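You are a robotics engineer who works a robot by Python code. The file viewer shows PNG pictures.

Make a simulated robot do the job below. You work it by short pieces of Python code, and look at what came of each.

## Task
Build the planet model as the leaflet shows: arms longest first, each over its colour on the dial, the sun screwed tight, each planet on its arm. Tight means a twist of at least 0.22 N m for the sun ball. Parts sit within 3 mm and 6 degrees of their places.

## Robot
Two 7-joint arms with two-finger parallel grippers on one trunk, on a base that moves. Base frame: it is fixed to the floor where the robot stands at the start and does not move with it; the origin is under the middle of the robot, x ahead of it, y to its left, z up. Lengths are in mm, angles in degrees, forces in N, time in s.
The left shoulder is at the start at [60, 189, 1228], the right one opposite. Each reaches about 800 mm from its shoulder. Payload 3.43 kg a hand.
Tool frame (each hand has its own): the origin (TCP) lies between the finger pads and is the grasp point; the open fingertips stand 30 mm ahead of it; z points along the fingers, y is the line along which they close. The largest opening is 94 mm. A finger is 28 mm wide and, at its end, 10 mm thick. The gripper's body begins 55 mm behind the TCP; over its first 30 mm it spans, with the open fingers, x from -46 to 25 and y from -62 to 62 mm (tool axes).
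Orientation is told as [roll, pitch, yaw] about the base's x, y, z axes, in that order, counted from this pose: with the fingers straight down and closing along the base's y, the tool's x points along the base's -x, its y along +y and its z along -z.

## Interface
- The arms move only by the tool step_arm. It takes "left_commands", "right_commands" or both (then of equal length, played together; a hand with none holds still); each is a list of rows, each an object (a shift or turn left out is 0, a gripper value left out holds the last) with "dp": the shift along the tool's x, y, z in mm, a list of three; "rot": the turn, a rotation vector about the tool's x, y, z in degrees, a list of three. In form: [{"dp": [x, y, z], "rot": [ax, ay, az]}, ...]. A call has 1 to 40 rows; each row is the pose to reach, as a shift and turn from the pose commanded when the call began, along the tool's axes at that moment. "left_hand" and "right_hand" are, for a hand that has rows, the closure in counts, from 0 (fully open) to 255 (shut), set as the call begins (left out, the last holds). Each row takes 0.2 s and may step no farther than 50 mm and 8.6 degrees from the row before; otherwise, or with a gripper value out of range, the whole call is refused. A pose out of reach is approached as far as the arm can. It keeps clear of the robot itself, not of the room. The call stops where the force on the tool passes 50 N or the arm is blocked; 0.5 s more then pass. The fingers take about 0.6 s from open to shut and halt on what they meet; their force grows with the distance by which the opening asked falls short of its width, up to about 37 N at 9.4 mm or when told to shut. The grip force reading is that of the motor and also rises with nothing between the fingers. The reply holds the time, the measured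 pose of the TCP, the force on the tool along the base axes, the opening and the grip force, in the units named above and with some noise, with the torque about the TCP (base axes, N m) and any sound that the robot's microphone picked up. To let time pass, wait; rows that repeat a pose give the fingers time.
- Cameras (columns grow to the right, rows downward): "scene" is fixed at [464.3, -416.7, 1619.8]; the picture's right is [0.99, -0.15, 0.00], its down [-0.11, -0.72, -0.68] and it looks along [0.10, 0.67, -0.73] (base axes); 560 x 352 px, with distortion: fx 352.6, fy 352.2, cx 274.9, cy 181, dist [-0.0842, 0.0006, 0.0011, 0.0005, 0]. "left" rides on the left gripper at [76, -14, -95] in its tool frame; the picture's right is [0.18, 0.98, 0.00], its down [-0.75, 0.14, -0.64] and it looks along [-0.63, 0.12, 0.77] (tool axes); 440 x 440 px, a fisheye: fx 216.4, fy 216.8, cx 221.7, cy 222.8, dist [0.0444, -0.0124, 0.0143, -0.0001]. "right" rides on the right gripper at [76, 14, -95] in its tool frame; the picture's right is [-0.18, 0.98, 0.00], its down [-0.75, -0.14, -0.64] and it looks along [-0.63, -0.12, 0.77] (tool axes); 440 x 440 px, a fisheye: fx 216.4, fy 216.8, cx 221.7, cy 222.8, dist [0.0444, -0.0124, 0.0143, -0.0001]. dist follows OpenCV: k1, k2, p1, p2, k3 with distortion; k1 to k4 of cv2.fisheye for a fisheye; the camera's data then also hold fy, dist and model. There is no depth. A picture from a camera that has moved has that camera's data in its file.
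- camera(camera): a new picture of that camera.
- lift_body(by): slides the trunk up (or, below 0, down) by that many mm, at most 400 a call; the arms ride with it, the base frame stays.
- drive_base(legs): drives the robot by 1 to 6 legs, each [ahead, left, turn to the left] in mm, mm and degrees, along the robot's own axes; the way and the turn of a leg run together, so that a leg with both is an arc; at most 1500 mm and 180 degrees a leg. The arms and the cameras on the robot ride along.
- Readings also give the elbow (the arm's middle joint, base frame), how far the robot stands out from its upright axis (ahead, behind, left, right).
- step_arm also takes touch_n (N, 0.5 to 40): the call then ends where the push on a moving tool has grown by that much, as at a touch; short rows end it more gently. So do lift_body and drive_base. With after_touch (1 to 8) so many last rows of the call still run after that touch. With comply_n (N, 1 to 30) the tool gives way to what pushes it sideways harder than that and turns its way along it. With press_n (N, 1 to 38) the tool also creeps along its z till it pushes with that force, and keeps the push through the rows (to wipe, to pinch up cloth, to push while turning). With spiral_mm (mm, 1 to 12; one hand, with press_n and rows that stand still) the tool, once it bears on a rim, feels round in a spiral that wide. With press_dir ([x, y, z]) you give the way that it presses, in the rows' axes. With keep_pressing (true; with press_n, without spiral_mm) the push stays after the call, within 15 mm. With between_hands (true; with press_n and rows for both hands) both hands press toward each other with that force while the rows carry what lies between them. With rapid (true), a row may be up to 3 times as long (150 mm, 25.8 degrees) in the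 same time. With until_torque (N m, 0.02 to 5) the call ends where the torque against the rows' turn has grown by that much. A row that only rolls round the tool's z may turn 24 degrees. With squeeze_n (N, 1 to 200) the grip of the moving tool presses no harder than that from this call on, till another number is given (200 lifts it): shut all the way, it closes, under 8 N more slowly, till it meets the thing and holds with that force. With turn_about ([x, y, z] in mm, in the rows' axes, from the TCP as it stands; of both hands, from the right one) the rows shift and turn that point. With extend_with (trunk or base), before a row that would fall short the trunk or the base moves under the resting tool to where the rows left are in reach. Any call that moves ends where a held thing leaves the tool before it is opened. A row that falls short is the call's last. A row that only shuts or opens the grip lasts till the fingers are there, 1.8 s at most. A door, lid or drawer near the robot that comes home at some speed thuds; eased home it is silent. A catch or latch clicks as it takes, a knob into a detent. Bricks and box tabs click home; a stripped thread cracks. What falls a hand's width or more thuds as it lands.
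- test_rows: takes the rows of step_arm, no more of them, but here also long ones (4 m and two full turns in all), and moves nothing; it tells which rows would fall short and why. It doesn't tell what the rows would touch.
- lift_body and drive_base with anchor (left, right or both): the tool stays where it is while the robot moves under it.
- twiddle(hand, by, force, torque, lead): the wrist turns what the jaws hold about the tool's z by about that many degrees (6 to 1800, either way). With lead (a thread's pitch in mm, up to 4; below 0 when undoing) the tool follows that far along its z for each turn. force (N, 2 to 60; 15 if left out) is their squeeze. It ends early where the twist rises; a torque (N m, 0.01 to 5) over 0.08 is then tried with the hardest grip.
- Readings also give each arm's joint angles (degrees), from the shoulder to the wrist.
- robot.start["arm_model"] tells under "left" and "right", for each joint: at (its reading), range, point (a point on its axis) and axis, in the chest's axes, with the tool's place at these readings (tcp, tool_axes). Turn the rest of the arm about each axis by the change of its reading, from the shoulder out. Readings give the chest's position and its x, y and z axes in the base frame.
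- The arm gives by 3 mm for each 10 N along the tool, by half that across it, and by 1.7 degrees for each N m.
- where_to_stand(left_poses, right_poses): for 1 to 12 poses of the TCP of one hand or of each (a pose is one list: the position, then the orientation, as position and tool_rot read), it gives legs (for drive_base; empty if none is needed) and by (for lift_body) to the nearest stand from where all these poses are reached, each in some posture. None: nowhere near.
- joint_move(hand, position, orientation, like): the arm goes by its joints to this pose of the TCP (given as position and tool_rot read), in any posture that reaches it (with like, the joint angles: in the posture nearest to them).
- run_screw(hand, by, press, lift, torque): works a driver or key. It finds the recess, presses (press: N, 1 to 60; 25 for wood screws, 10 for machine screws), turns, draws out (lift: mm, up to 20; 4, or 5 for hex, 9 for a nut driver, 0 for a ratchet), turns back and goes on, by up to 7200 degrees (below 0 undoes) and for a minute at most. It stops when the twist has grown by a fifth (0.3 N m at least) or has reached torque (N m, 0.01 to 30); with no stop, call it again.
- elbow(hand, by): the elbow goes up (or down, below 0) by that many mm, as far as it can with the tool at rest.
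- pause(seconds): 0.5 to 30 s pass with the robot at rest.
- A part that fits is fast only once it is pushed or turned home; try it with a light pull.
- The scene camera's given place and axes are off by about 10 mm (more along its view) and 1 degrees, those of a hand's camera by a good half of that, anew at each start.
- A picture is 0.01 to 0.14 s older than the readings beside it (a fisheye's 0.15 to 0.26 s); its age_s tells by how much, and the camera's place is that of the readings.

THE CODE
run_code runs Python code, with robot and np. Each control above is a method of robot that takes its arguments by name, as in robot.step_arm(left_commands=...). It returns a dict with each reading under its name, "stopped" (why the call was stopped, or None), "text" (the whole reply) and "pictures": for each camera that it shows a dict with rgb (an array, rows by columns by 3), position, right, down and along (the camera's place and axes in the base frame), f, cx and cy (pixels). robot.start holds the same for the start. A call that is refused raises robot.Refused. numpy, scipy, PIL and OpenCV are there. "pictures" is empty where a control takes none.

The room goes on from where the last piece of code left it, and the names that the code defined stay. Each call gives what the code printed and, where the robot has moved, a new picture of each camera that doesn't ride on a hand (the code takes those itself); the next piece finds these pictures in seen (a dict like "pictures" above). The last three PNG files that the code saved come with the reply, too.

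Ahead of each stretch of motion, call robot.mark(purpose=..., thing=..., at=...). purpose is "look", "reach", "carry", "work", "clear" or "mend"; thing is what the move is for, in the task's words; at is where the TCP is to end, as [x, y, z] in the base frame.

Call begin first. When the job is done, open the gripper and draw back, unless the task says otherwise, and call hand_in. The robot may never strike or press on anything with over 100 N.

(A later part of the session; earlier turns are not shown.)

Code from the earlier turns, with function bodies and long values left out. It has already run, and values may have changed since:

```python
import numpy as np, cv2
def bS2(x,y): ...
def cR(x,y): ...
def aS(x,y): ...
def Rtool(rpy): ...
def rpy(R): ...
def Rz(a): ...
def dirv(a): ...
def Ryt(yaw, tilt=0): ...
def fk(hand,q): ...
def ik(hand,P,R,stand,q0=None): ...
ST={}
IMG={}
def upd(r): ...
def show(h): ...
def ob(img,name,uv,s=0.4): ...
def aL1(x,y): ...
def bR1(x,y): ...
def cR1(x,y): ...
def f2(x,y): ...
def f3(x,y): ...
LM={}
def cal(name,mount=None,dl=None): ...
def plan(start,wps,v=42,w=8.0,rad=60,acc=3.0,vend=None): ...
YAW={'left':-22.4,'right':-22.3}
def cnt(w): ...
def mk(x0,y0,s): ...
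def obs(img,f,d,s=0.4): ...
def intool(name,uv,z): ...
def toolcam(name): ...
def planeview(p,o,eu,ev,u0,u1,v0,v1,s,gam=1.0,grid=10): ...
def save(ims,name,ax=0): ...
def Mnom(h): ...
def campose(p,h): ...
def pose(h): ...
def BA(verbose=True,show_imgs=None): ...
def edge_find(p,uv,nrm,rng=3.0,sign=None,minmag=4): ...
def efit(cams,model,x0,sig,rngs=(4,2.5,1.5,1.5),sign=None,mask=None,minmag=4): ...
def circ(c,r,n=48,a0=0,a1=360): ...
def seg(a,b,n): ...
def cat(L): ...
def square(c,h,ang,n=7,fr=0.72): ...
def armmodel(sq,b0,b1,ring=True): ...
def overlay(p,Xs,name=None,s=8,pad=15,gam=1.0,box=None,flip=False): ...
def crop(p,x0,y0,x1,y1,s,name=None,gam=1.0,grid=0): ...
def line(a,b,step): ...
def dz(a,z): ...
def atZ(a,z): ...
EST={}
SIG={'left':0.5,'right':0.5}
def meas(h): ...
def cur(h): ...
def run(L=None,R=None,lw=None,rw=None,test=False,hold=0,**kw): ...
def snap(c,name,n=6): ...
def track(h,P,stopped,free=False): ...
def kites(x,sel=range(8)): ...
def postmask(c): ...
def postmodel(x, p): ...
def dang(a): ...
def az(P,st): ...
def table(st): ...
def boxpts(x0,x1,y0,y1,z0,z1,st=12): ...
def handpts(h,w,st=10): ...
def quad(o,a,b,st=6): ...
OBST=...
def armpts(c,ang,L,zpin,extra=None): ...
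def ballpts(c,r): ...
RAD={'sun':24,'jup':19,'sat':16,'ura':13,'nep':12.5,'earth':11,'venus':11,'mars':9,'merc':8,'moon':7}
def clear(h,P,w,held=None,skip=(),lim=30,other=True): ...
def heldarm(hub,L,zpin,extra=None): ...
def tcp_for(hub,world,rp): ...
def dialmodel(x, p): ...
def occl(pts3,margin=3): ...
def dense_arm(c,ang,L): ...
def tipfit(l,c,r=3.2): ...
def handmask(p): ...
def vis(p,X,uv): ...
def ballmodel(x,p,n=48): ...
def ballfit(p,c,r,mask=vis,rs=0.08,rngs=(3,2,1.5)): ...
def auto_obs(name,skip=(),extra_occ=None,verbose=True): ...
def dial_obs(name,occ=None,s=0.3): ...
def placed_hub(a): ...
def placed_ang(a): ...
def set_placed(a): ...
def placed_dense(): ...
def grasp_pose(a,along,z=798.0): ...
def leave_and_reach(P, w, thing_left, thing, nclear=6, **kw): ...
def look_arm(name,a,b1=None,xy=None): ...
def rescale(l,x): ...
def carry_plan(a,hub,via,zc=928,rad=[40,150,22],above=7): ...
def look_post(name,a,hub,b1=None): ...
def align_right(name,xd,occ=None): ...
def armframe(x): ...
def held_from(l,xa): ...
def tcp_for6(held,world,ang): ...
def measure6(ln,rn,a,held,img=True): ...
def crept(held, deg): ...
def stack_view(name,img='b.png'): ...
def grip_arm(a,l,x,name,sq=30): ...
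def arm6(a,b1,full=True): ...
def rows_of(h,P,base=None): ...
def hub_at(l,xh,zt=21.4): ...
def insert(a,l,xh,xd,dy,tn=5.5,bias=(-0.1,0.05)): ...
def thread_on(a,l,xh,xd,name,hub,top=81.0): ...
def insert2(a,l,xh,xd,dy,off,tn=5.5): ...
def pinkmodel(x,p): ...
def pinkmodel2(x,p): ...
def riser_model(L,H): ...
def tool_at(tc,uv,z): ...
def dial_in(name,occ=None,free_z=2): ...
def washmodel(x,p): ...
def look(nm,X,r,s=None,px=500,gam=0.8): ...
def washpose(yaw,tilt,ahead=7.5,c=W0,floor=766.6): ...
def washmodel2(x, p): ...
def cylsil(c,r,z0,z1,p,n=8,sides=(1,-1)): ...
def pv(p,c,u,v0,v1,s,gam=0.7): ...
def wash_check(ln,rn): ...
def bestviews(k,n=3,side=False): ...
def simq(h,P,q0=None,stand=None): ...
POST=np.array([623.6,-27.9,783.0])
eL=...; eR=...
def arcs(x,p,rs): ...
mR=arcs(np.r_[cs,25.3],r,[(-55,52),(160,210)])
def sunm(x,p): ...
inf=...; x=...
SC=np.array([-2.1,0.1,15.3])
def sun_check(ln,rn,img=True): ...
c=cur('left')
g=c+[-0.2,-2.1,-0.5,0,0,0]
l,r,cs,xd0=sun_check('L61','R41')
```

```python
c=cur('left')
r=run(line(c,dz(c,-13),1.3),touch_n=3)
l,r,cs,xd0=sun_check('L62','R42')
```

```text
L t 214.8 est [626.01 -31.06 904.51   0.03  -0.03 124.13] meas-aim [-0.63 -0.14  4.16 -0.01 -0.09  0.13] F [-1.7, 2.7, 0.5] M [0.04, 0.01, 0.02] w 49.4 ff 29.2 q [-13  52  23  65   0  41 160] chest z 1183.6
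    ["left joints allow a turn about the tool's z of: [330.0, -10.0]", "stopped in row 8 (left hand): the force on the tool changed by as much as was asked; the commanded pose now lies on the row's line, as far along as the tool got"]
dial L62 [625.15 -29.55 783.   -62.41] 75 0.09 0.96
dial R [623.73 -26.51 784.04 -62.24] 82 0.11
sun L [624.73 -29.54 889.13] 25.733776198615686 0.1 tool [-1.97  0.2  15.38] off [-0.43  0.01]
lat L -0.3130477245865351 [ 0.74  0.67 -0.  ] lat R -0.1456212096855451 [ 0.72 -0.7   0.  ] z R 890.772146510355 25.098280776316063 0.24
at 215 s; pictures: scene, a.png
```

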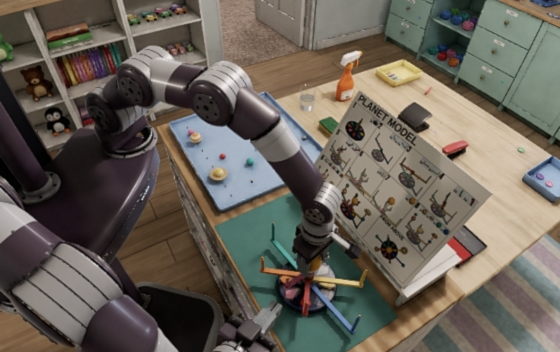

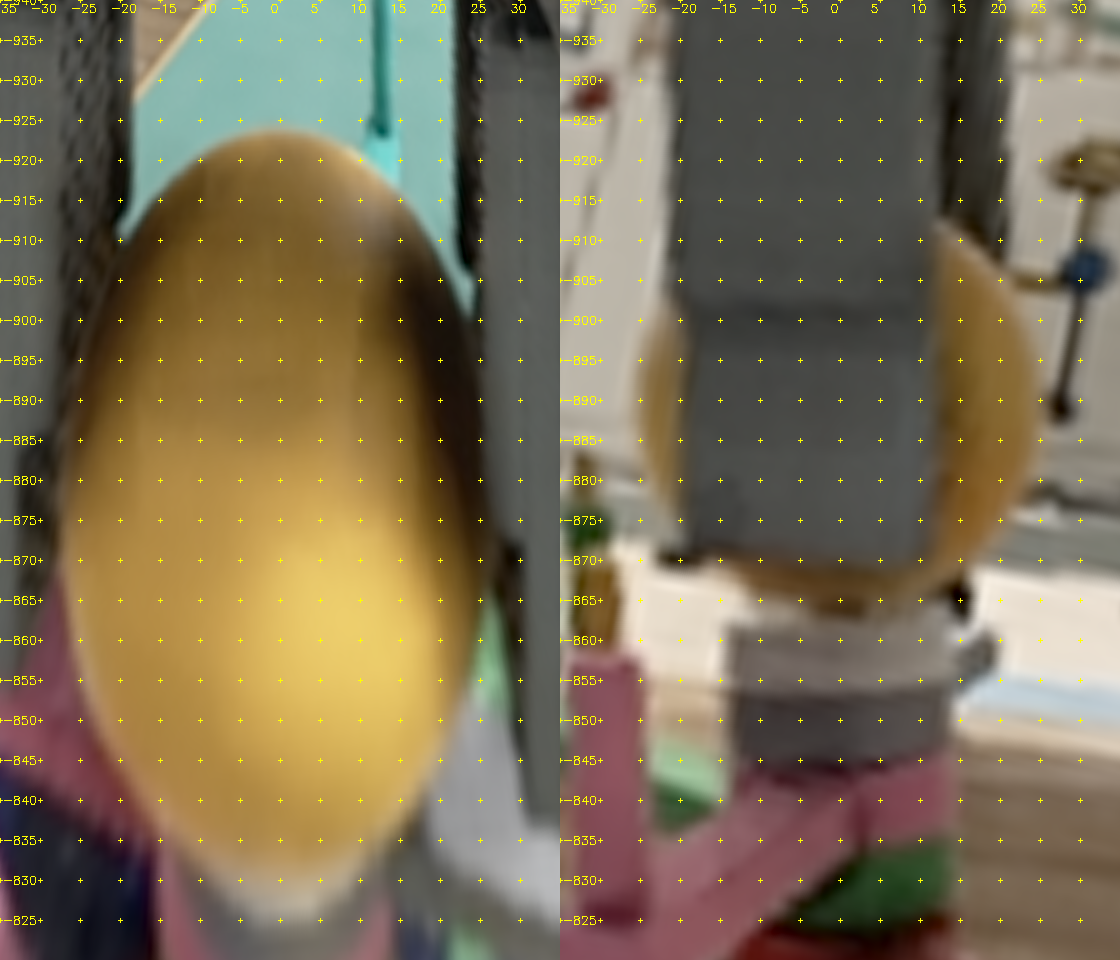

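```python
c=cur('left'); ax=c[:3]+Rtool(c[3:])@SC+[-0.3,0.5,0]
ys=c[5]-np.cumsum(np.r_[3,6,[8.3]*37,4])
P=[tcp_for(SC,ax,[0,0,y]) for y in ys]
robot.mark(purpose='work',thing='sun ball',at=[float(v) for v in P[-1][:3]])
t=run(P,test=True)
if 'every row' in t['text']:
    r=run(P,press_n=6,until_torque=0.15)
    print(r['text'])
    l,r,cs,xd0=sun_check('L63','R43')
```

```text
40 rows every row is in reach
L t 223.1 est [ 627.57  -29.24  904.59   -0.04    0.07 -196.19] meas-aim [ 1.08  0.12  0.07 -0.04  0.07 -0.22] F [-0.2, 3.2, 7.3] M [0.01, 0.0, -0.02] w 49.4 ff 28.8 q [ -13   52   23   64    0   41 -160] chest z 1185.7
    ["left joints allow a turn about the tool's z of: [10.0, -330.0]"]
time: 223.1
left_position: [627.6, -28.4, 904.9]
left_tool_rot: [-0.1, 0.0, 163.8]
left_force: [-0.2, 3.2, 7.3]
left_moment: [0.01, 0.0, -0.02]
left_width: 49.4
left_finger_force: 28.8
left_joint angles: [-13.2, 51.6, 23.1, 64.4, -0.1, 40.6, -160.5]
left_elbow: [461.1, 90.4, 1291.7]
right_position: [499.6, -173.8, 965.0]
right_tool_rot: [0.0, -69.9, 47.7]
right_force: [-0.4, 0.2, 0.0]
right_moment: [-0.02, 0.0, 0.03]
right_width: 1.2
right_finger_force: 0.1
right_joint angles: [15.6, 32.1, 60.2, 68.2, -93.2, -69.8, 20.8]
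right_elbow: [274.5, -241.6, 1278.9]
left joints allow a turn about the tool's z of: [10.0, -330.0]
trunk travel left (down, up): [-758.0, 232.0]
robot x, y, heading: [99.7, 106.1, -22.1]
stands out: [641.0, 261.0, 267.0, 341.0]
chest position: [101.6, 107.0, 1185.7]
chest axes: [[0.9239, -0.3826, -0.0013], [0.3826, 0.9239, 0.0002], [0.0011, -0.0007, 1.0]]
dial L63 [625.69 -28.4  783.   -64.25] 60 0.14 0.92
dial R [623.72 -26.63 783.98 -62.26] 82 0.09
sun L [625.62 -28.8  889.22] 25.74001707646635 0.33 tool [-2.01  0.14 15.36] off [-0.07 -0.41]
lat L -0.41220140675752404 [ 0.15  0.99 -0.  ] lat R -0.07178594378545373 [ 0.72 -0.7   0.  ] z R 888.1719422974242 25.326216222506503 0.28
at 223 s; pictures: scene, a.png
```

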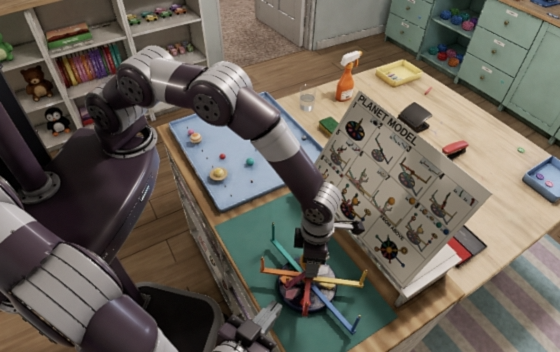

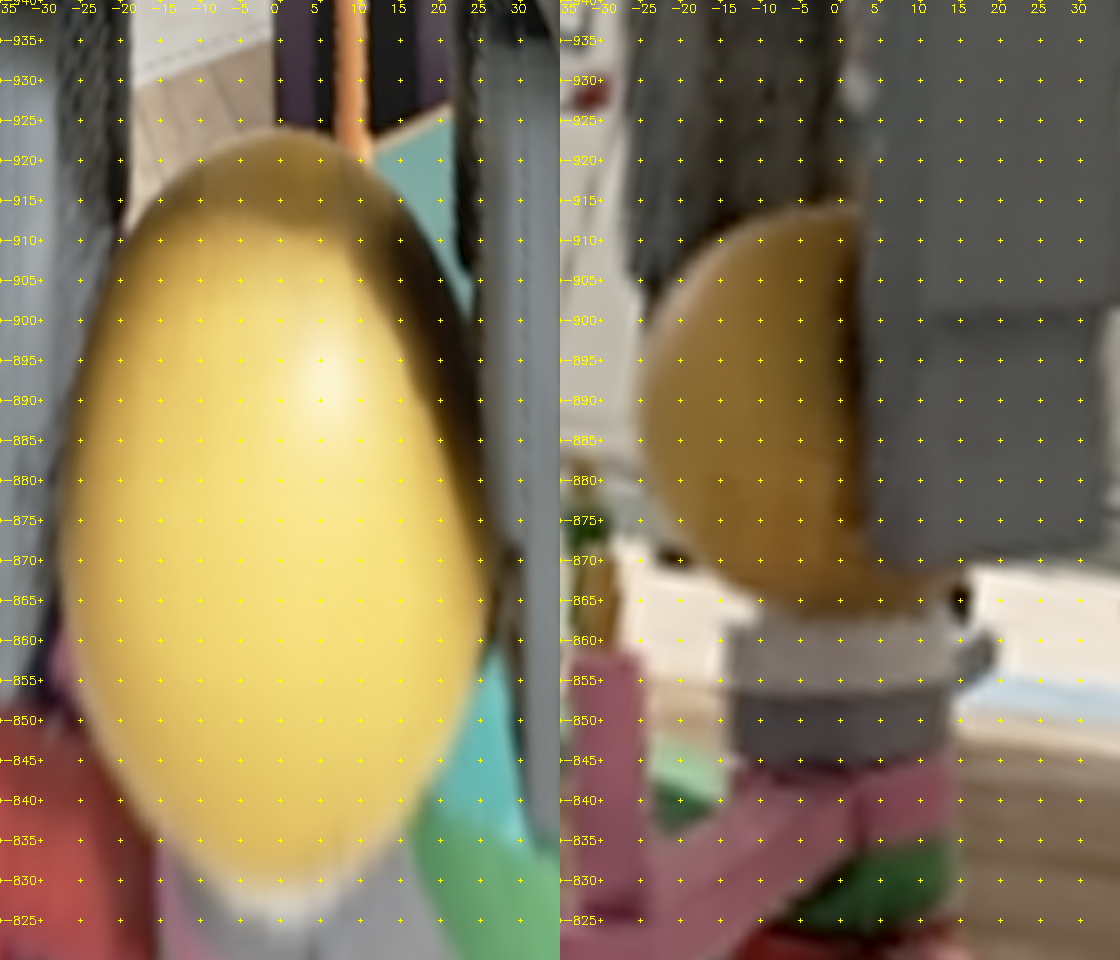

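```python
ims=[]
for ln,rn,rs_ in(('L61','R41',[(-50,50),(160,205)]),('L62','R42',[(-40,50),(160,205)]),('L63','R43',[(95,215)])):
    xd,_=dial_in(ln,free_z=3); l=cal(ln); print('   tcp above dial',l['tcp'][2]-xd[2])
    r=align_right(rn,POST); c0=np.r_[POST[:2],l['tcp'][2]-15.3]; m=arcs(np.r_[c0,25.3],r,rs_)
    x,inf=efit(r,lambda x,p:[a[m] for a in ballmodel(x,p,120)],np.r_[c0,25.15],[0.4,0.4,3,0]); print('   sun R',x,inf['mad'],inf['inl'])
    ims.append(pv(r,POST,30,835,920,10)[0])
save(ims,'a.png',1)
```

```text
dial L61 [625.04 -29.88 784.13 -62.56] 74 0.09 0.99
   tcp above dial 129.231594565372
dial R [623.58 -26.31 784.17 -62.34] 81 0.1
   sun R [623.65 -27.54 898.21  25.15] 0.21 0.88
dial L62 [625.19 -29.59 783.2  -62.42] 77 0.09 0.94
   tcp above dial 121.3156109646834
dial R [623.73 -26.51 784.04 -62.24] 82 0.11
   sun R [623.56 -27.74 890.84  25.15] 0.28 0.72
dial L63 [625.96 -28.51 784.09 -64.21] 61 0.11 0.97
   tcp above dial 120.49858209001866
dial R [623.72 -26.63 783.98 -62.26] 82 0.09
   sun R [623.4  -27.68 889.66  25.15] 0.09 0.87
at 223 s; pictures: a.png
```

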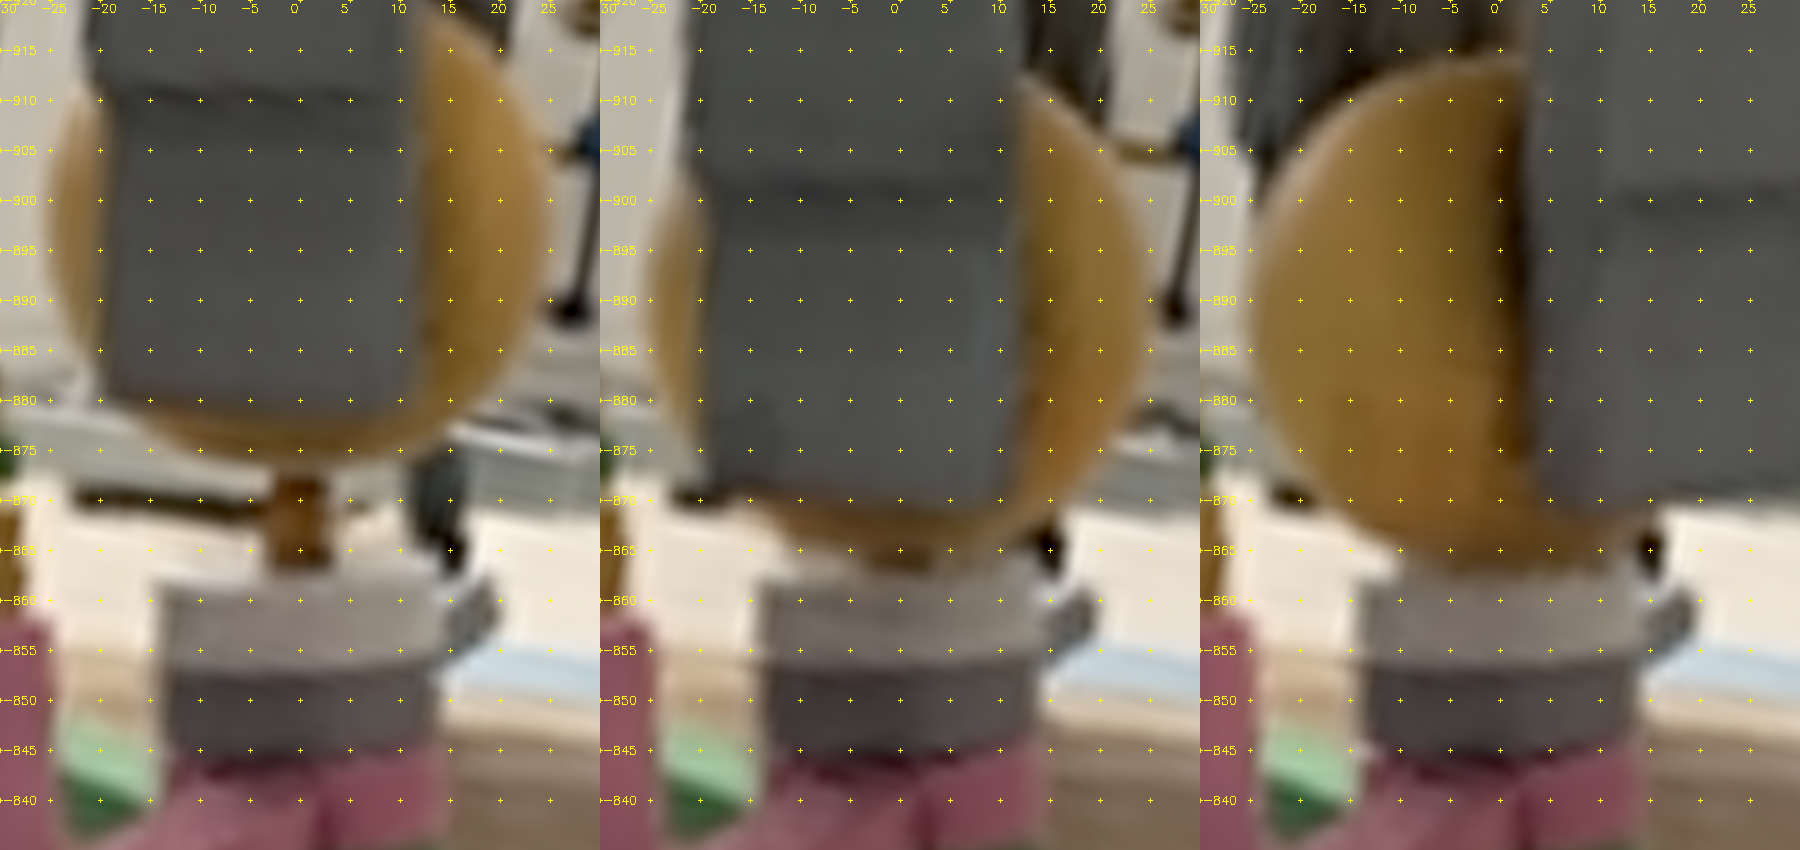

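```python
def raw(h,rows,w=None,dyaw=0,**kw):
    a={h+'_commands':rows}
    if w is not None: a[h+'_hand']=cnt(w)
    r=upd(robot.step_arm(**a,**kw))
    YAW[h]=YAW[h]+(dyaw if not r['stopped'] else 0)
    if r['stopped']: YAW[h]=ST[h+'_joint angles'][6]-36
    EST[h]=meas(h); SIG[h]=0.7
    print(h[0].upper(),'t',ST['time'],'est',EST[h],'F',ST[h+'_force'],'M',ST[h+'_moment'],'w',ST[h+'_width'],'ff',ST[h+'_finger_force'],'q',np.round(ST[h+'_joint angles']).astype(int),'chest z',ST['chest position'][2])
    extra=[l for l in r['text'].split('\n') if l.split(':')[0] not in robot.start or l.startswith(('sound','stopped'))]
    if extra: print('   ',extra)
    return r
def wind_back(total,shift_world):
    dp=(Rtool(EST['left'][3:]).T@np.array(shift_world,float)).round(3).tolist()
    n=int(np.ceil((total-8-10)/23.5)); th=np.r_[8,8+(total-18)*np.arange(1,n+1)/n,total]
    rows=[{'dp':[0,0,0],'rot':[0,0,0]}]+[{'dp':dp,'rot':[0,0,-float(t)]} for t in th]
    return raw('left',rows,59,dyaw=total)
c=cur('left'); sh=Rtool(c[3:])@np.r_[SC[:2],0]+[0,0.6,1.5]; print(sh)
wind_back(322,sh)
l=snap('left','L64'); xd,_=dial_in('L64',free_z=3); cs,rs,inf=ballfit(l,np.r_[xd[:2],xd[2]+106.3],25.7); print(cs,rs,inf['mad'],'tool',l['Rt'].T@(cs-l['tcp']),'dial-tcp',xd[:3]-l['tcp'])
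```

```text
[-2.04  1.09  1.5 ]
L t 227.8 est [625.26 -29.35 902.66   0.18   0.14 126.12] F [0.8, -0.4, 0.0] M [0.01, -0.01, 0.03] w 58.4 ff 0.1 q [-13  51  24  65   0  40 161] chest z 1184.5
    ["left joints allow a turn about the tool's z of: [330.0, -10.0]"]
dial L64 [625.43 -29.91 783.97 -59.22] 72 0.08 0.92
[625.6  -30.52 889.86] 25.418853912685336 0.13 tool [ 1.11  0.38 12.81] dial-tcp [   0.16   -0.56 -118.69]
at 228 s; pictures: scene
```

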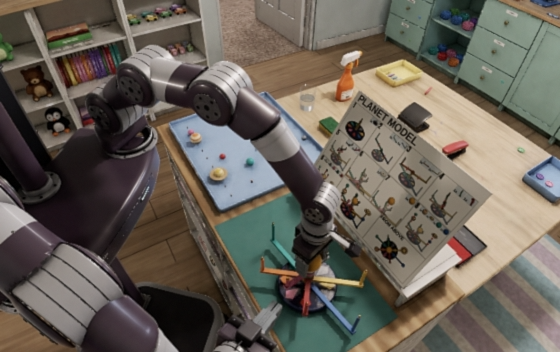

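```python
l=snap('left','L65'); xd,_=dial_in('L65',free_z=3); print({k:v for k,v in IMG['L65'].items() if k in('age_s','time')})
rr=snap('right','R44'); r=align_right('R44',POST)
q=robot.camera(camera='left'); print(q['text'][:400])
```

```text
dial L65 [625.42 -29.91 783.96 -59.22] 72 0.08 0.92
{'age_s': 0.178}
dial R [623.61 -26.58 784.15 -62.23] 82 0.1
taken
at 228 s; pictures: none, as the robot has not moved
```

```python
def stroke(total,step,press,tq):
    th=[step/3,step]; 
    while th[-1]+step<total-step/3: th.append(th[-1]+step)
    th.append(total)
    rows=[{'dp':[0,0,0],'rot':[0,0,0]}]+[{'dp':[0,0,0],'rot':[0,0,float(t)]} for t in th]+[{'dp':[0,0,0],'rot':[0,0,float(total)]}]
    return raw('left',rows[:40],0,dyaw=-min(total,rows[:40][-1]['rot'][2]),press_n=press,until_torque=tq,squeeze_n=30)
def sun_z(rn,rs_):
    snap('right',rn); r=align_right(rn,POST); c0=np.r_[POST[:2],888.5]; m=arcs(np.r_[c0,25.3],r,rs_)
    x,inf=efit(r,lambda x,p:[a[m] for a in ballmodel(x,p,120)],np.r_[c0,25.15],[0.4,0.4,3,0]); print('   sun R',x,inf['mad'],inf['inl'])
    save([pv(r,POST,40,790,920,8)[0]],'a.png',1); return r
r=stroke(322,12,7,0.12)
sun_z('R45',[(95,215)]);
```

```text
L t 234.6 est [ 624.8   -28.38  901.88    0.11    0.05 -196.07] F [-1.0, -0.3, 5.8] M [-0.02, 0.01, 0.05] w 50.2 ff 29.3 q [ -13   51   24   64    0   40 -160] chest z 1186.0
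    ["left joints allow a turn about the tool's z of: [10.0, -330.0]"]
dial R [623.94 -26.33 783.92 -62.15] 82 0.09
   sun R [602.97 -49.71 889.66  25.15] 0.16 0.87
at 235 s; pictures: scene, a.png
```

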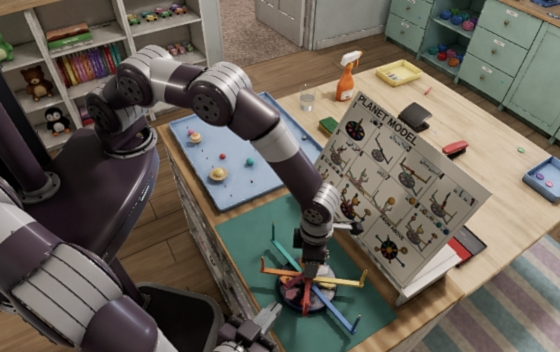

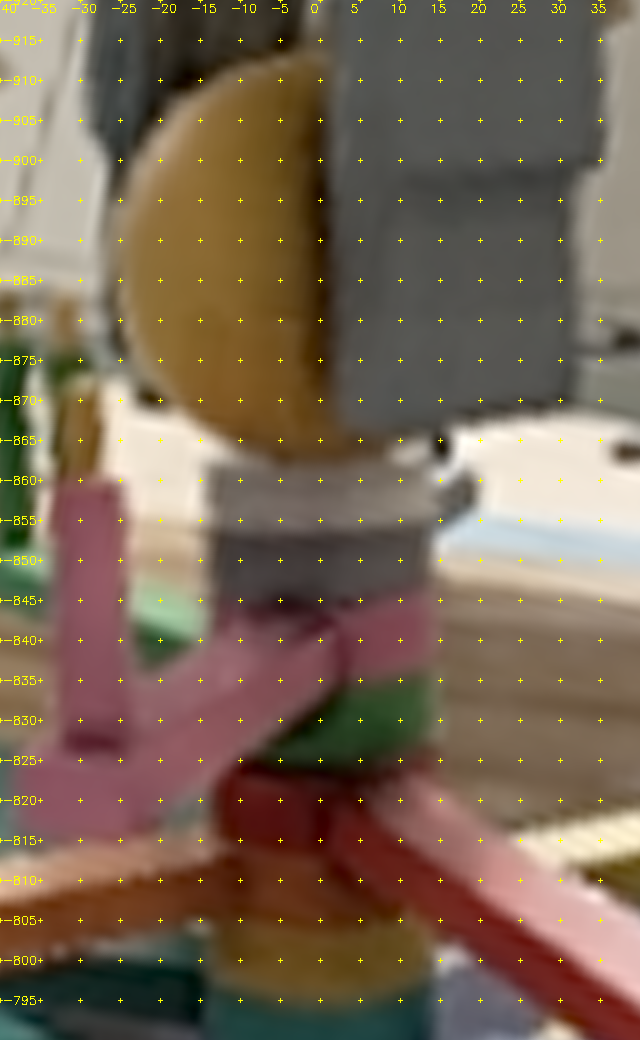

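```python
wind_back(322,[0,0,3.0])
r=stroke(300,8,12,0.14)
def moment(n=12):
    M=[];F=[]
    for i in range(n):
        q=robot.camera(camera='left')
        if 'left_moment' in q: M.append(q['left_moment']); F.append(q['left_force'])
    return (np.mean(M,0),np.std(M,0),np.mean(F,0)) if M else None
print(moment())
snap('right','R46'); r_=align_right('R46',POST); save([pv(r_,POST,40,790,920,8)[0]],'a.png',1)
```

```text
L t 238.7 est [624.22 -29.39 901.35  -0.11   0.05 125.98] F [-1.3, -0.5, -0.5] M [-0.03, 0.0, 0.0] w 59.2 ff 0.0 q [-13  51  24  65   0  40 162] chest z 1184.9
    ["left joints allow a turn about the tool's z of: [330.0, -10.0]"]
L t 247.8 est [ 624.33  -28.3   900.12   -0.08    0.07 -173.84] F [-0.7, 3.2, 10.0] M [0.04, -0.02, 0.01] w 49.9 ff 29.1 q [ -13   52   24   64    0   40 -138] chest z 1185.4
    ["left joints allow a turn about the tool's z of: [30.0, -310.0]"]
None
dial R [624.21 -27.01 783.54 -62.24] 82 0.09
at 248 s; pictures: scene, a.png
```

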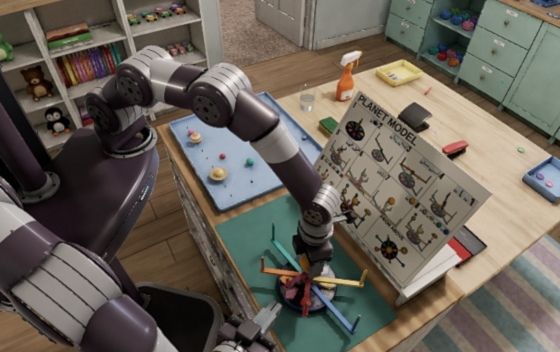

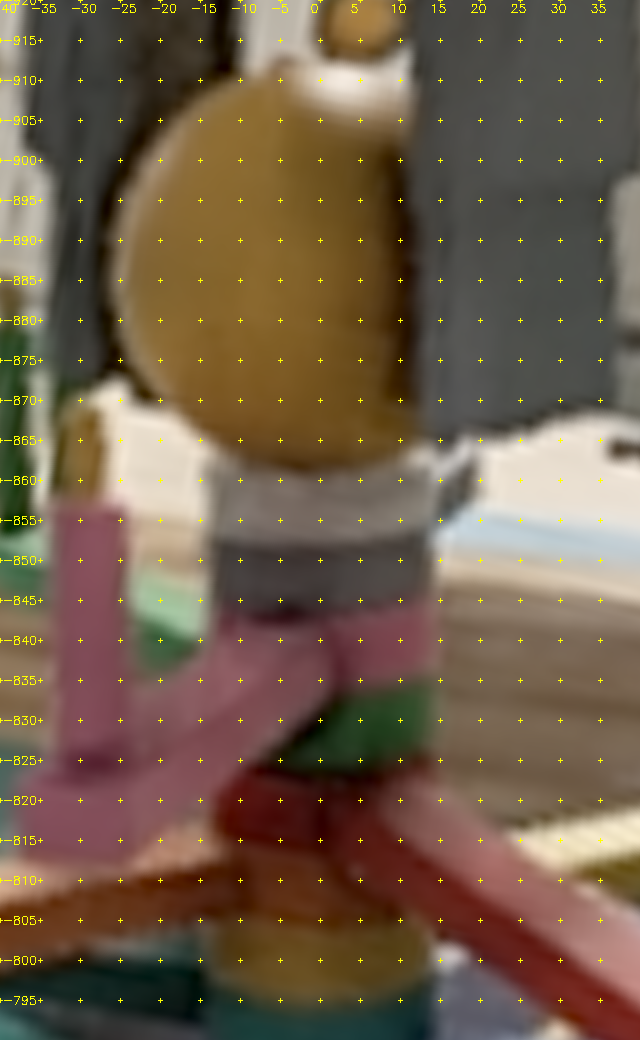

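```python
wind_back(300,[0,0.4,3.6])
r=stroke(300,8,12,0.14)
snap('right','R47'); r_=align_right('R47',POST); save([pv(r_,POST,40,790,920,8)[0]],'a.png',1)
```

```text
L t 252.5 est [624.13 -28.47 898.72  -0.01  -0.06 125.89] F [0.3, 0.6, 0.2] M [-0.04, 0.0, 0.0] w 59.0 ff 0.0 q [-13  51  25  64   0  40 162] chest z 1185.2
    ["left joints allow a turn about the tool's z of: [330.0, -10.0]"]
L t 261.5 est [ 623.38  -28.79  897.79   -0.02   -0.12 -173.89] F [-5.7, 1.8, 12.8] M [-0.03, 0.02, 0.03] w 50.0 ff 29.4 q [ -13   52   24   63    0   40 -138] chest z 1186.0
    ["left joints allow a turn about the tool's z of: [30.0, -310.0]"]
dial R [624.59 -26.8  783.33 -62.26] 82 0.09
at 261 s; pictures: scene, a.png
```

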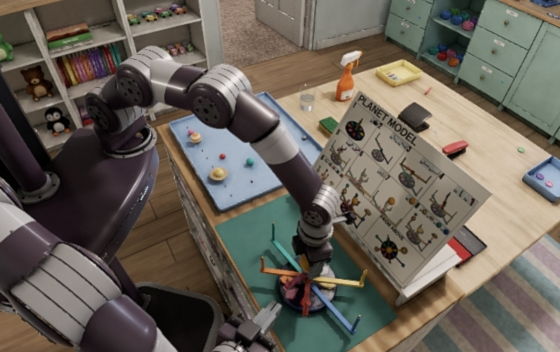

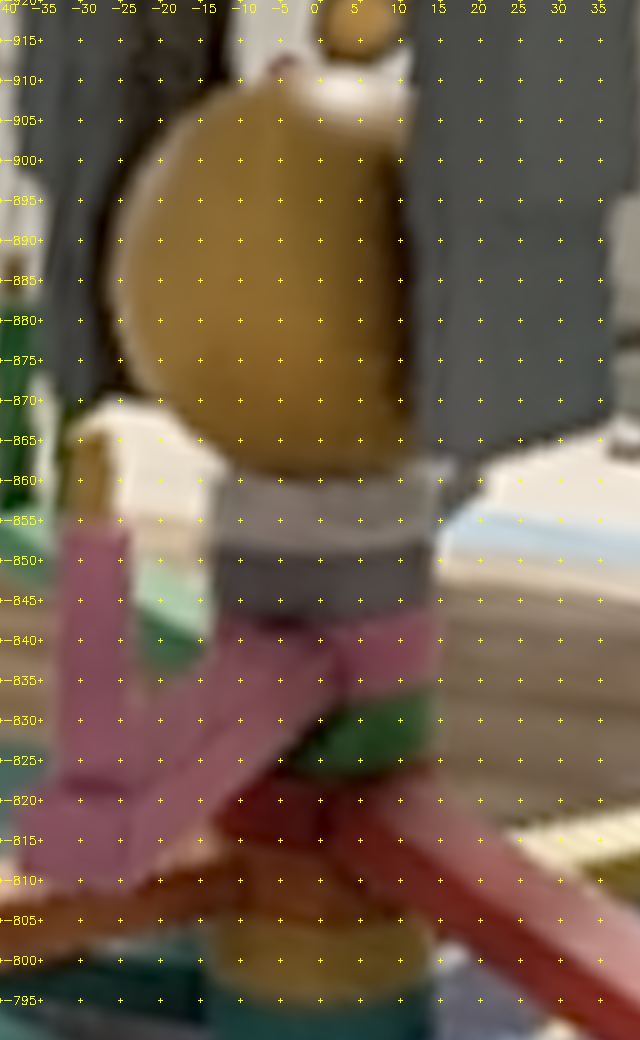

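```python
wind_back(300,[-0.6,0.2,6.0])
r=stroke(300,8,12,0.14)
snap('right','R48'); r_=align_right('R48',POST); save([pv(r_,POST,40,790,920,8)[0]],'a.png',1)
```

```text
L t 266.0 est [623.31 -28.66 898.14   0.03  -0.2  125.72] F [-0.6, 0.3, -0.5] M [-0.03, 0.01, 0.02] w 58.9 ff 0.2 q [-13  51  25  64   0  40 162] chest z 1185.3
    ["left joints allow a turn about the tool's z of: [330.0, -10.0]"]
L t 273.1 est [624.44 -30.1  897.22  -0.2   -0.3  -77.71] F [0.4, -0.3, 0.1] M [0.03, 0.01, -0.11] w 49.9 ff 28.5 q [-13  52  25  64   0  40 -42] chest z 1185.1
    ["left joints allow a turn about the tool's z of: [130.0, -210.0]", 'stopped in row 29 (left hand): the torque grew by the amount asked; the commanded pose is now the measured one']
dial R [623.13 -26.52 784.39 -62.19] 81 0.13
at 273 s; pictures: scene, a.png
```

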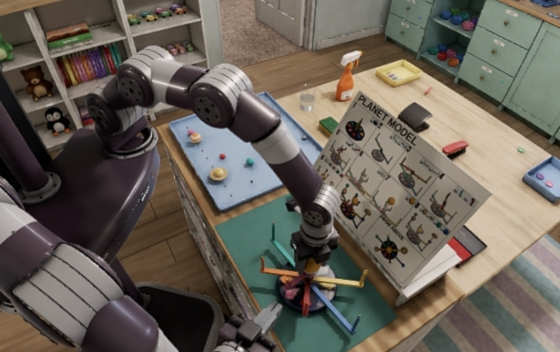

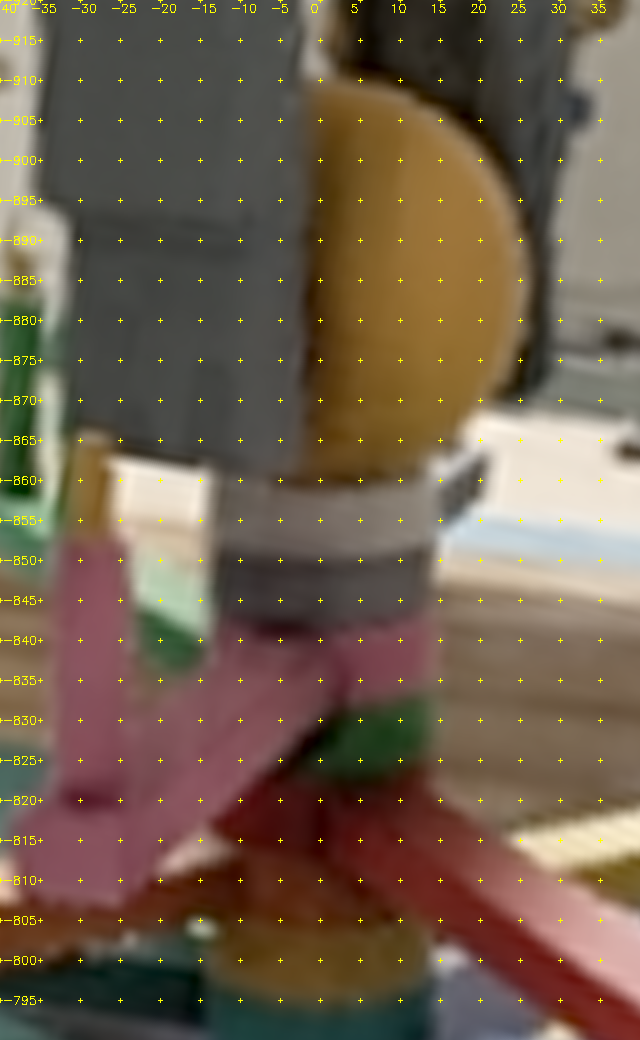

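```python
def tighten(deg,step,tq,press=14):
    n=int(np.ceil(deg/step)); rows=[{'dp':[0,0,0],'rot':[0,0,0]}]*2+[{'dp':[0,0,0],'rot':[0,0,float(deg*(i+1)/n)]} for i in range(n)]
    rows+=[rows[-1]]*2
    r=raw('left',rows,None,dyaw=-deg,press_n=press,until_torque=tq); return r
r=tighten(12,2.5,0.5); print([l for l in r['text'].split('\n') if 'mean' in l or 'moment' in l])
snap('right','R49'); r_=align_right('R49',POST)
```

```text
L t 275.8 est [624.61 -29.21 897.16  -0.21  -0.44 -89.09] F [-4.7, 1.7, 15.3] M [0.07, 0.05, 0.24] w 50.1 ff 29.0 q [-13  52  24  63   1  40 -54] chest z 1184.8
    ['left_mean force: [-4.46, 2.3, 13.68]', 'right_mean force: [0.09, 0.44, 0.25]', "left joints allow a turn about the tool's z of: [110.0, -220.0]"]
['left_mean force: [-4.46, 2.3, 13.68]', 'left_moment: [0.07, 0.05, 0.24]', 'right_mean force: [0.09, 0.44, 0.25]', 'right_moment: [-0.01, -0.04, -0.01]']
dial R [624.48 -26.83 783.54 -62.33] 82 0.09
at 276 s; pictures: scene
```

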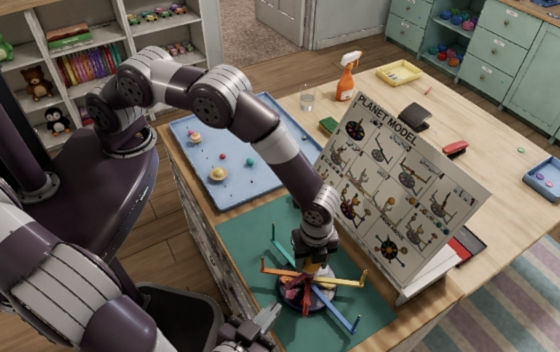

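```python
rows=[{'dp':[0,0,0],'rot':[0,0,float(t)]} for t in (2,4,6,6,6)]
r=raw('left',rows,None,dyaw=-6,press_n=14,until_torque=0.25); print([l for l in r['text'].split('\n') if 'mean' in l or 'moment' in l])
snap('right','R50'); r_=align_right('R50',POST)
```

```text
L t 277.4 est [624.68 -30.24 897.02  -0.24  -0.51 -95.  ] F [-4.1, 1.9, 13.4] M [0.02, 0.07, 0.23] w 50.1 ff 28.8 q [-13  52  24  63   1  40 -60] chest z 1184.8
    ['left_mean force: [-4.02, 1.84, 13.28]', 'right_mean force: [0.2, 0.14, 0.15]', "left joints allow a turn about the tool's z of: [110.0, -230.0]"]
['left_mean force: [-4.02, 1.84, 13.28]', 'left_moment: [0.02, 0.07, 0.23]', 'right_mean force: [0.2, 0.14, 0.15]', 'right_moment: [-0.02, 0.01, -0.01]']
dial R [624.25 -26.92 783.68 -62.27] 81 0.09
at 277 s; pictures: scene
```

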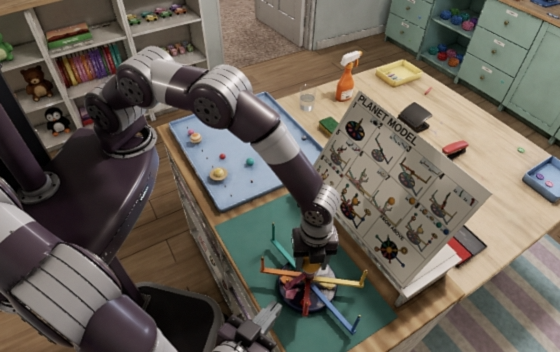

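```python
rows=[{'dp':[0,0,0],'rot':[0,0,float(t)]} for t in (2,4.5,7,9.5,12,14,16,16,16)]
r=raw('left',rows,None,dyaw=-16,press_n=14,until_torque=0.16); print([l for l in r['text'].split('\n') if 'mean' in l or 'moment' in l])
snap('right','R51'); r_=align_right('R51',POST)
```

```text
L t 279.3 est [ 623.63  -30.9   895.65   -0.02   -0.46 -103.06] F [-1.9, -0.4, 1.4] M [0.06, 0.21, -0.3] w 48.9 ff 25.6 q [-13  52  25  64   1  40 -68] chest z 1185.1
    ["left joints allow a turn about the tool's z of: [100.0, -240.0]", 'stopped in row 5 (left hand): the torque grew by the amount asked; the commanded pose is now the measured one']
['left_moment: [0.06, 0.21, -0.3]', 'right_moment: [0.02, 0.02, -0.04]']
dial R [623.27 -26.51 784.45 -62.16] 81 0.13
at 279 s; pictures: scene
```

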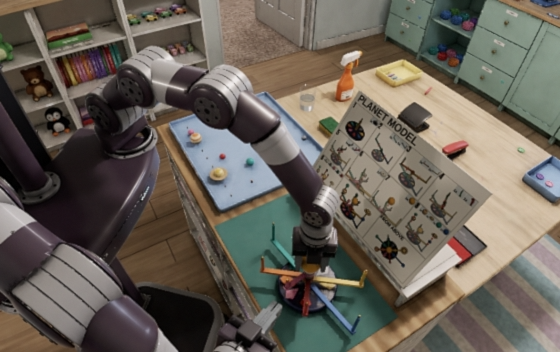

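```python
rows=[{'dp':[0,0,0],'rot':[0,0,float(t)]} for t in (1,2,3,3,3)]
r=raw('left',rows,None,dyaw=-3,press_n=7); print([l for l in r['text'].split('\n') if 'mean' in l or 'moment' in l])
snap('right','R52'); r_=align_right('R52',POST); save([pv(r_,POST,40,790,920,8)[0]],'a.png',1)
```

```text
L t 280.4 est [ 624.01  -30.52  895.74    0.02   -0.44 -104.73] F [-5.1, 0.0, 8.0] M [0.02, 0.0, 0.34] w 48.9 ff 25.5 q [-13  52  25  63   1  40 -70] chest z 1184.7
    ['left_mean force: [-3.5, 0.59, 6.83]', 'right_mean force: [-0.21, -0.43, 0.07]', "left joints allow a turn about the tool's z of: [100.0, -240.0]"]
['left_mean force: [-3.5, 0.59, 6.83]', 'left_moment: [0.02, 0.0, 0.34]', 'right_mean force: [-0.21, -0.43, 0.07]', 'right_moment: [0.03, 0.01, 0.03]']
dial R [624.15 -27.   783.87 -62.32] 82 0.12
at 280 s; pictures: scene, a.png
```

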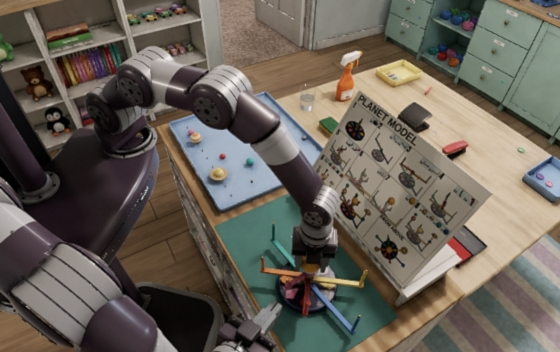

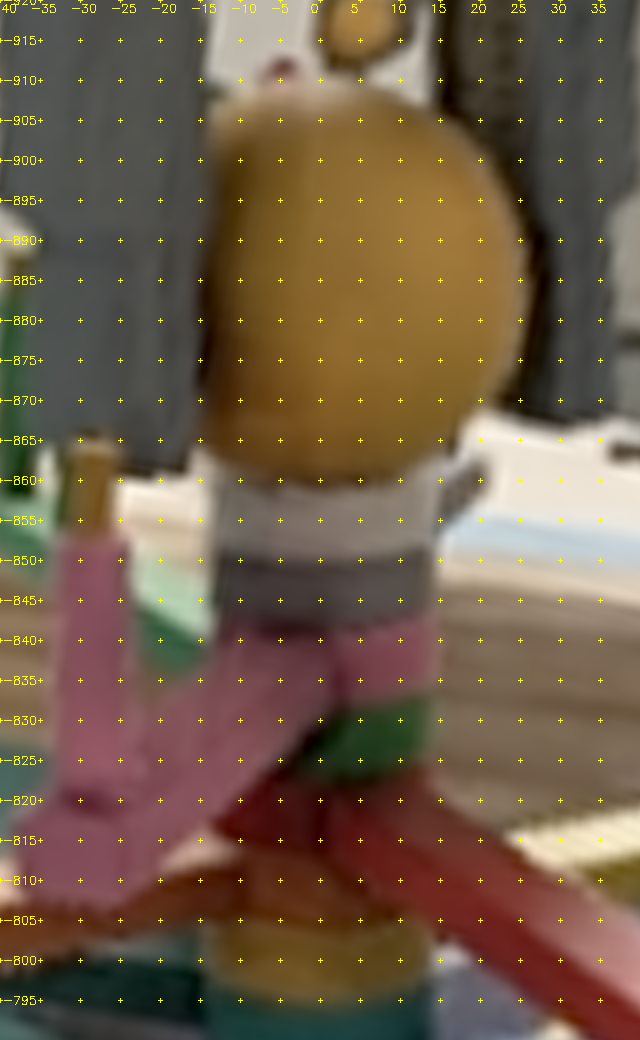

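```python
FLOOR=766.6
POST=np.array([623.8,-28.6,783.0]); OBST['sun']=ballpts(POST+[0,0,102],25.4)
BC={k:np.r_[LM[k][:2]+[-0.5,-0.3],FLOOR+RAD[k]-0.6] for k in RAD if k!='sun'}
c=cur('left'); pre=np.r_[BC['jup'][:2],BC['jup'][2]+16+38,0,0,75]
P=plan(c,[atZ(c,972),np.r_[500,260,945,0,0,-20],np.r_[pre[:2]+[8,-25],895,0,0,75],pre],rad=[25,150,40],w=8.3)
clear('left',P,62,lim=40); t=run(P,test=True); print(np.round(P[:7]))
if 'every row' in t['text']:
    leave_and_reach(P,62,'sun ball','Jupiter',hold=1)
    l=snap('left','L66'); snap('right','R53')
    cc,rad,inf=ballfit(l,BC['jup'],RAD['jup'],rngs=(5,3,1.5)); print(cc,rad,inf['mad'],inf['inl'])
    overlay(l,ballmodel(np.r_[cc,rad],l)[0],'a.png',4,70,0.8); stack_view('R53','b.png')
```

```text
clearance 28 rows {'post': (26.0, 1), 'arm_green': (35.6, 1), 'arm_pink': (26.4, 1), 'arm_grey': (18.4, 1), 'jup': (18.1, 28), 'venus': (33.6, 28), 'washer': (17.0, 1), 'sun': (5.2, 2)}
28 rows every row is in reach
[[ 624.  -31.  903.    0.   -0. -105.]
 [ 624.  -31.  923.    0.   -0. -105.]
 [ 624.  -29.  957.    0.   -0. -104.]
 [ 613.   -4.  970.    0.   -0.  -97.]
 [ 601.   23.  967.    0.   -0.  -89.]
 [ 589.   51.  964.    0.   -0.  -81.]
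 [ 577.   79.  962.    0.   -0.  -73.]]
L t 281.8 est [ 624.01  -30.3   895.97    0.02   -0.43 -104.74] meas-aim [-0.    0.43  0.46 -0.02  0.03 -0.05] F [0.3, -0.9, -0.1] M [-0.01, -0.01, 0.03] w 61.9 ff 0.2 q [-13  52  25  64   1  40 -69] chest z 1185.5
    ['left_mean force: [-0.31, -0.42, -0.35]', 'right_mean force: [0.16, 0.19, -0.02]', "left joints allow a turn about the tool's z of: [100.0, -240.0]"]
L t 288.4 est [358.53 592.75 833.83  -0.29  -0.04  73.99] meas-aim [12.4   4.03 -6.47 -0.29 -0.04 -1.01] F [-0.9, 0.1, -0.9] M [0.02, -0.03, 0.02] w 61.9 ff 0.1 q [91 40 41 86  1 13  4] chest z 1184.7
    ["left joints allow a turn about the tool's z of: [170.0, -170.0]"]
[347.2  589.17 786.51] 20.79659356243537 0.22 0.88
dial R [623.61 -28.03 783.97 -62.33] 82 0.09
at 288 s; pictures: scene, a.png, b.png
```

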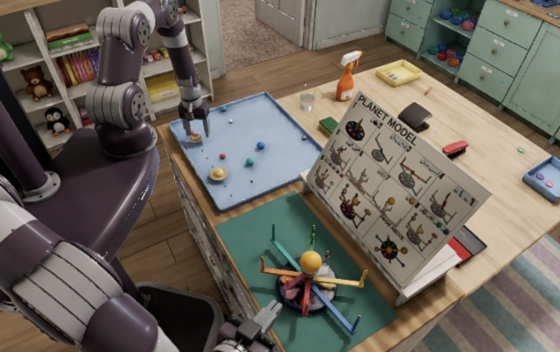

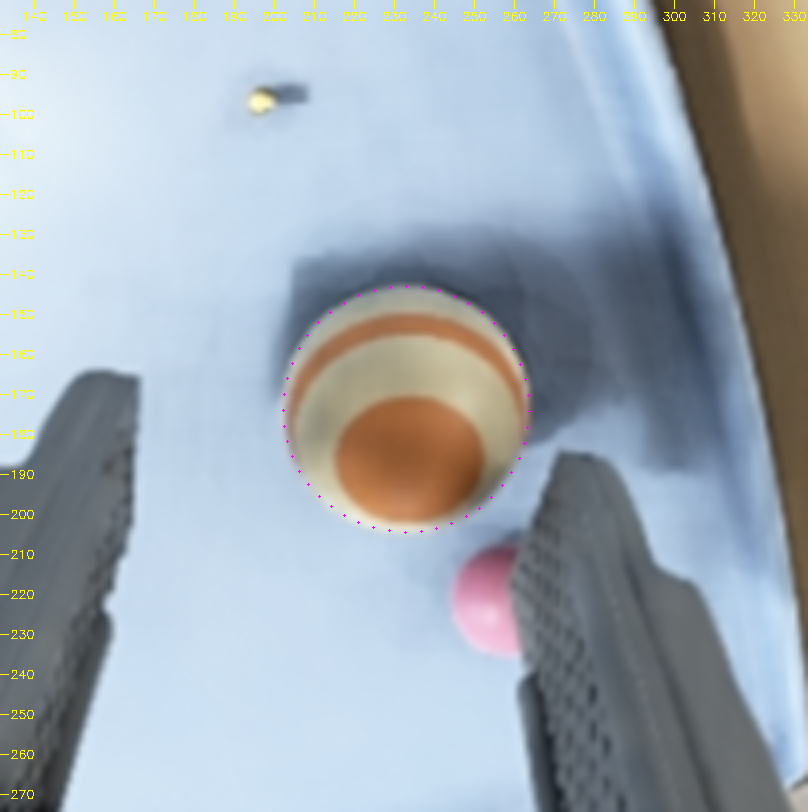

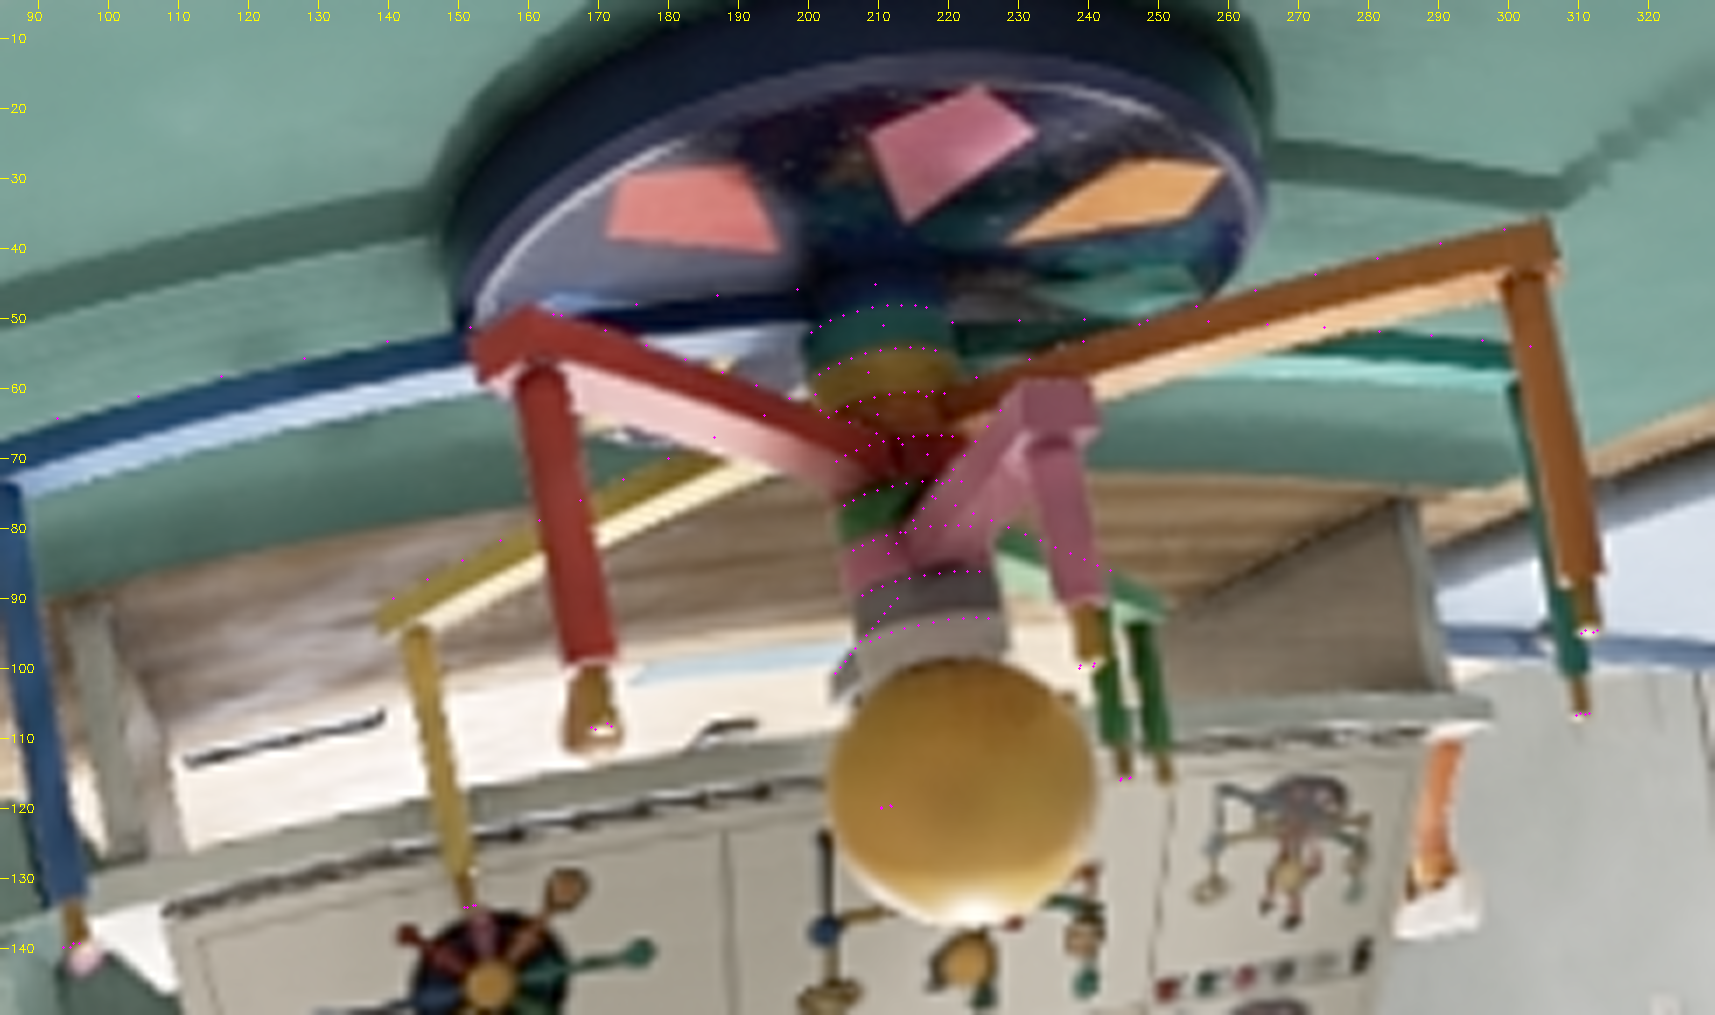

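```python
def ball_in(name,c,r,show=None,rngs=(4,2.5,1.5)):
    l=snap('left',name); cc,rad,inf=ballfit(l,c,r,rngs=rngs)
    d_=cc-l['position']; cz=l['position']+d_*(c[2]-l['position'][2])/d_[2]
    print(name,'ball',cz,'r',round(rad*np.linalg.norm(cz-l['position'])/np.linalg.norm(d_),2),inf['n'],inf['mad'],inf['inl'],'tool',l['Rt'].T@(cz-l['tcp']))
    if show: overlay(l,ballmodel(np.r_[cc,rad],l)[0],show,6,30,0.8)
    return l,cz
c=cur('left'); g=np.r_[cc[:2],786.3+16,0,0,75]
run(plan(c,[atZ(g,822),g],v=18,rad=12),hold=2)
l,cz=ball_in('L67',np.r_[cc[:2],786.3],20.5,'a.png')
```

```text
L t 289.7 est [347.09 589.05 802.82   0.09   0.08  74.95] meas-aim [-0.22 -0.22  1.    0.31  0.27 -0.17] F [0.4, 0.2, -0.3] M [0.0, 0.04, 0.03] w 61.9 ff 0.0 q [93 45 42 83 -2 10  6] chest z 1184.7
    ['left_mean force: [-0.21, 0.0, 0.0]', 'right_mean force: [0.42, 0.34, -0.18]', "left joints allow a turn about the tool's z of: [170.0, -160.0]"]
L67 ball [346.66 590.65 786.3 ] r 20.58 46 0.25 0.72 tool [-1.46  0.8  16.52]
at 290 s; pictures: scene, a.png
```

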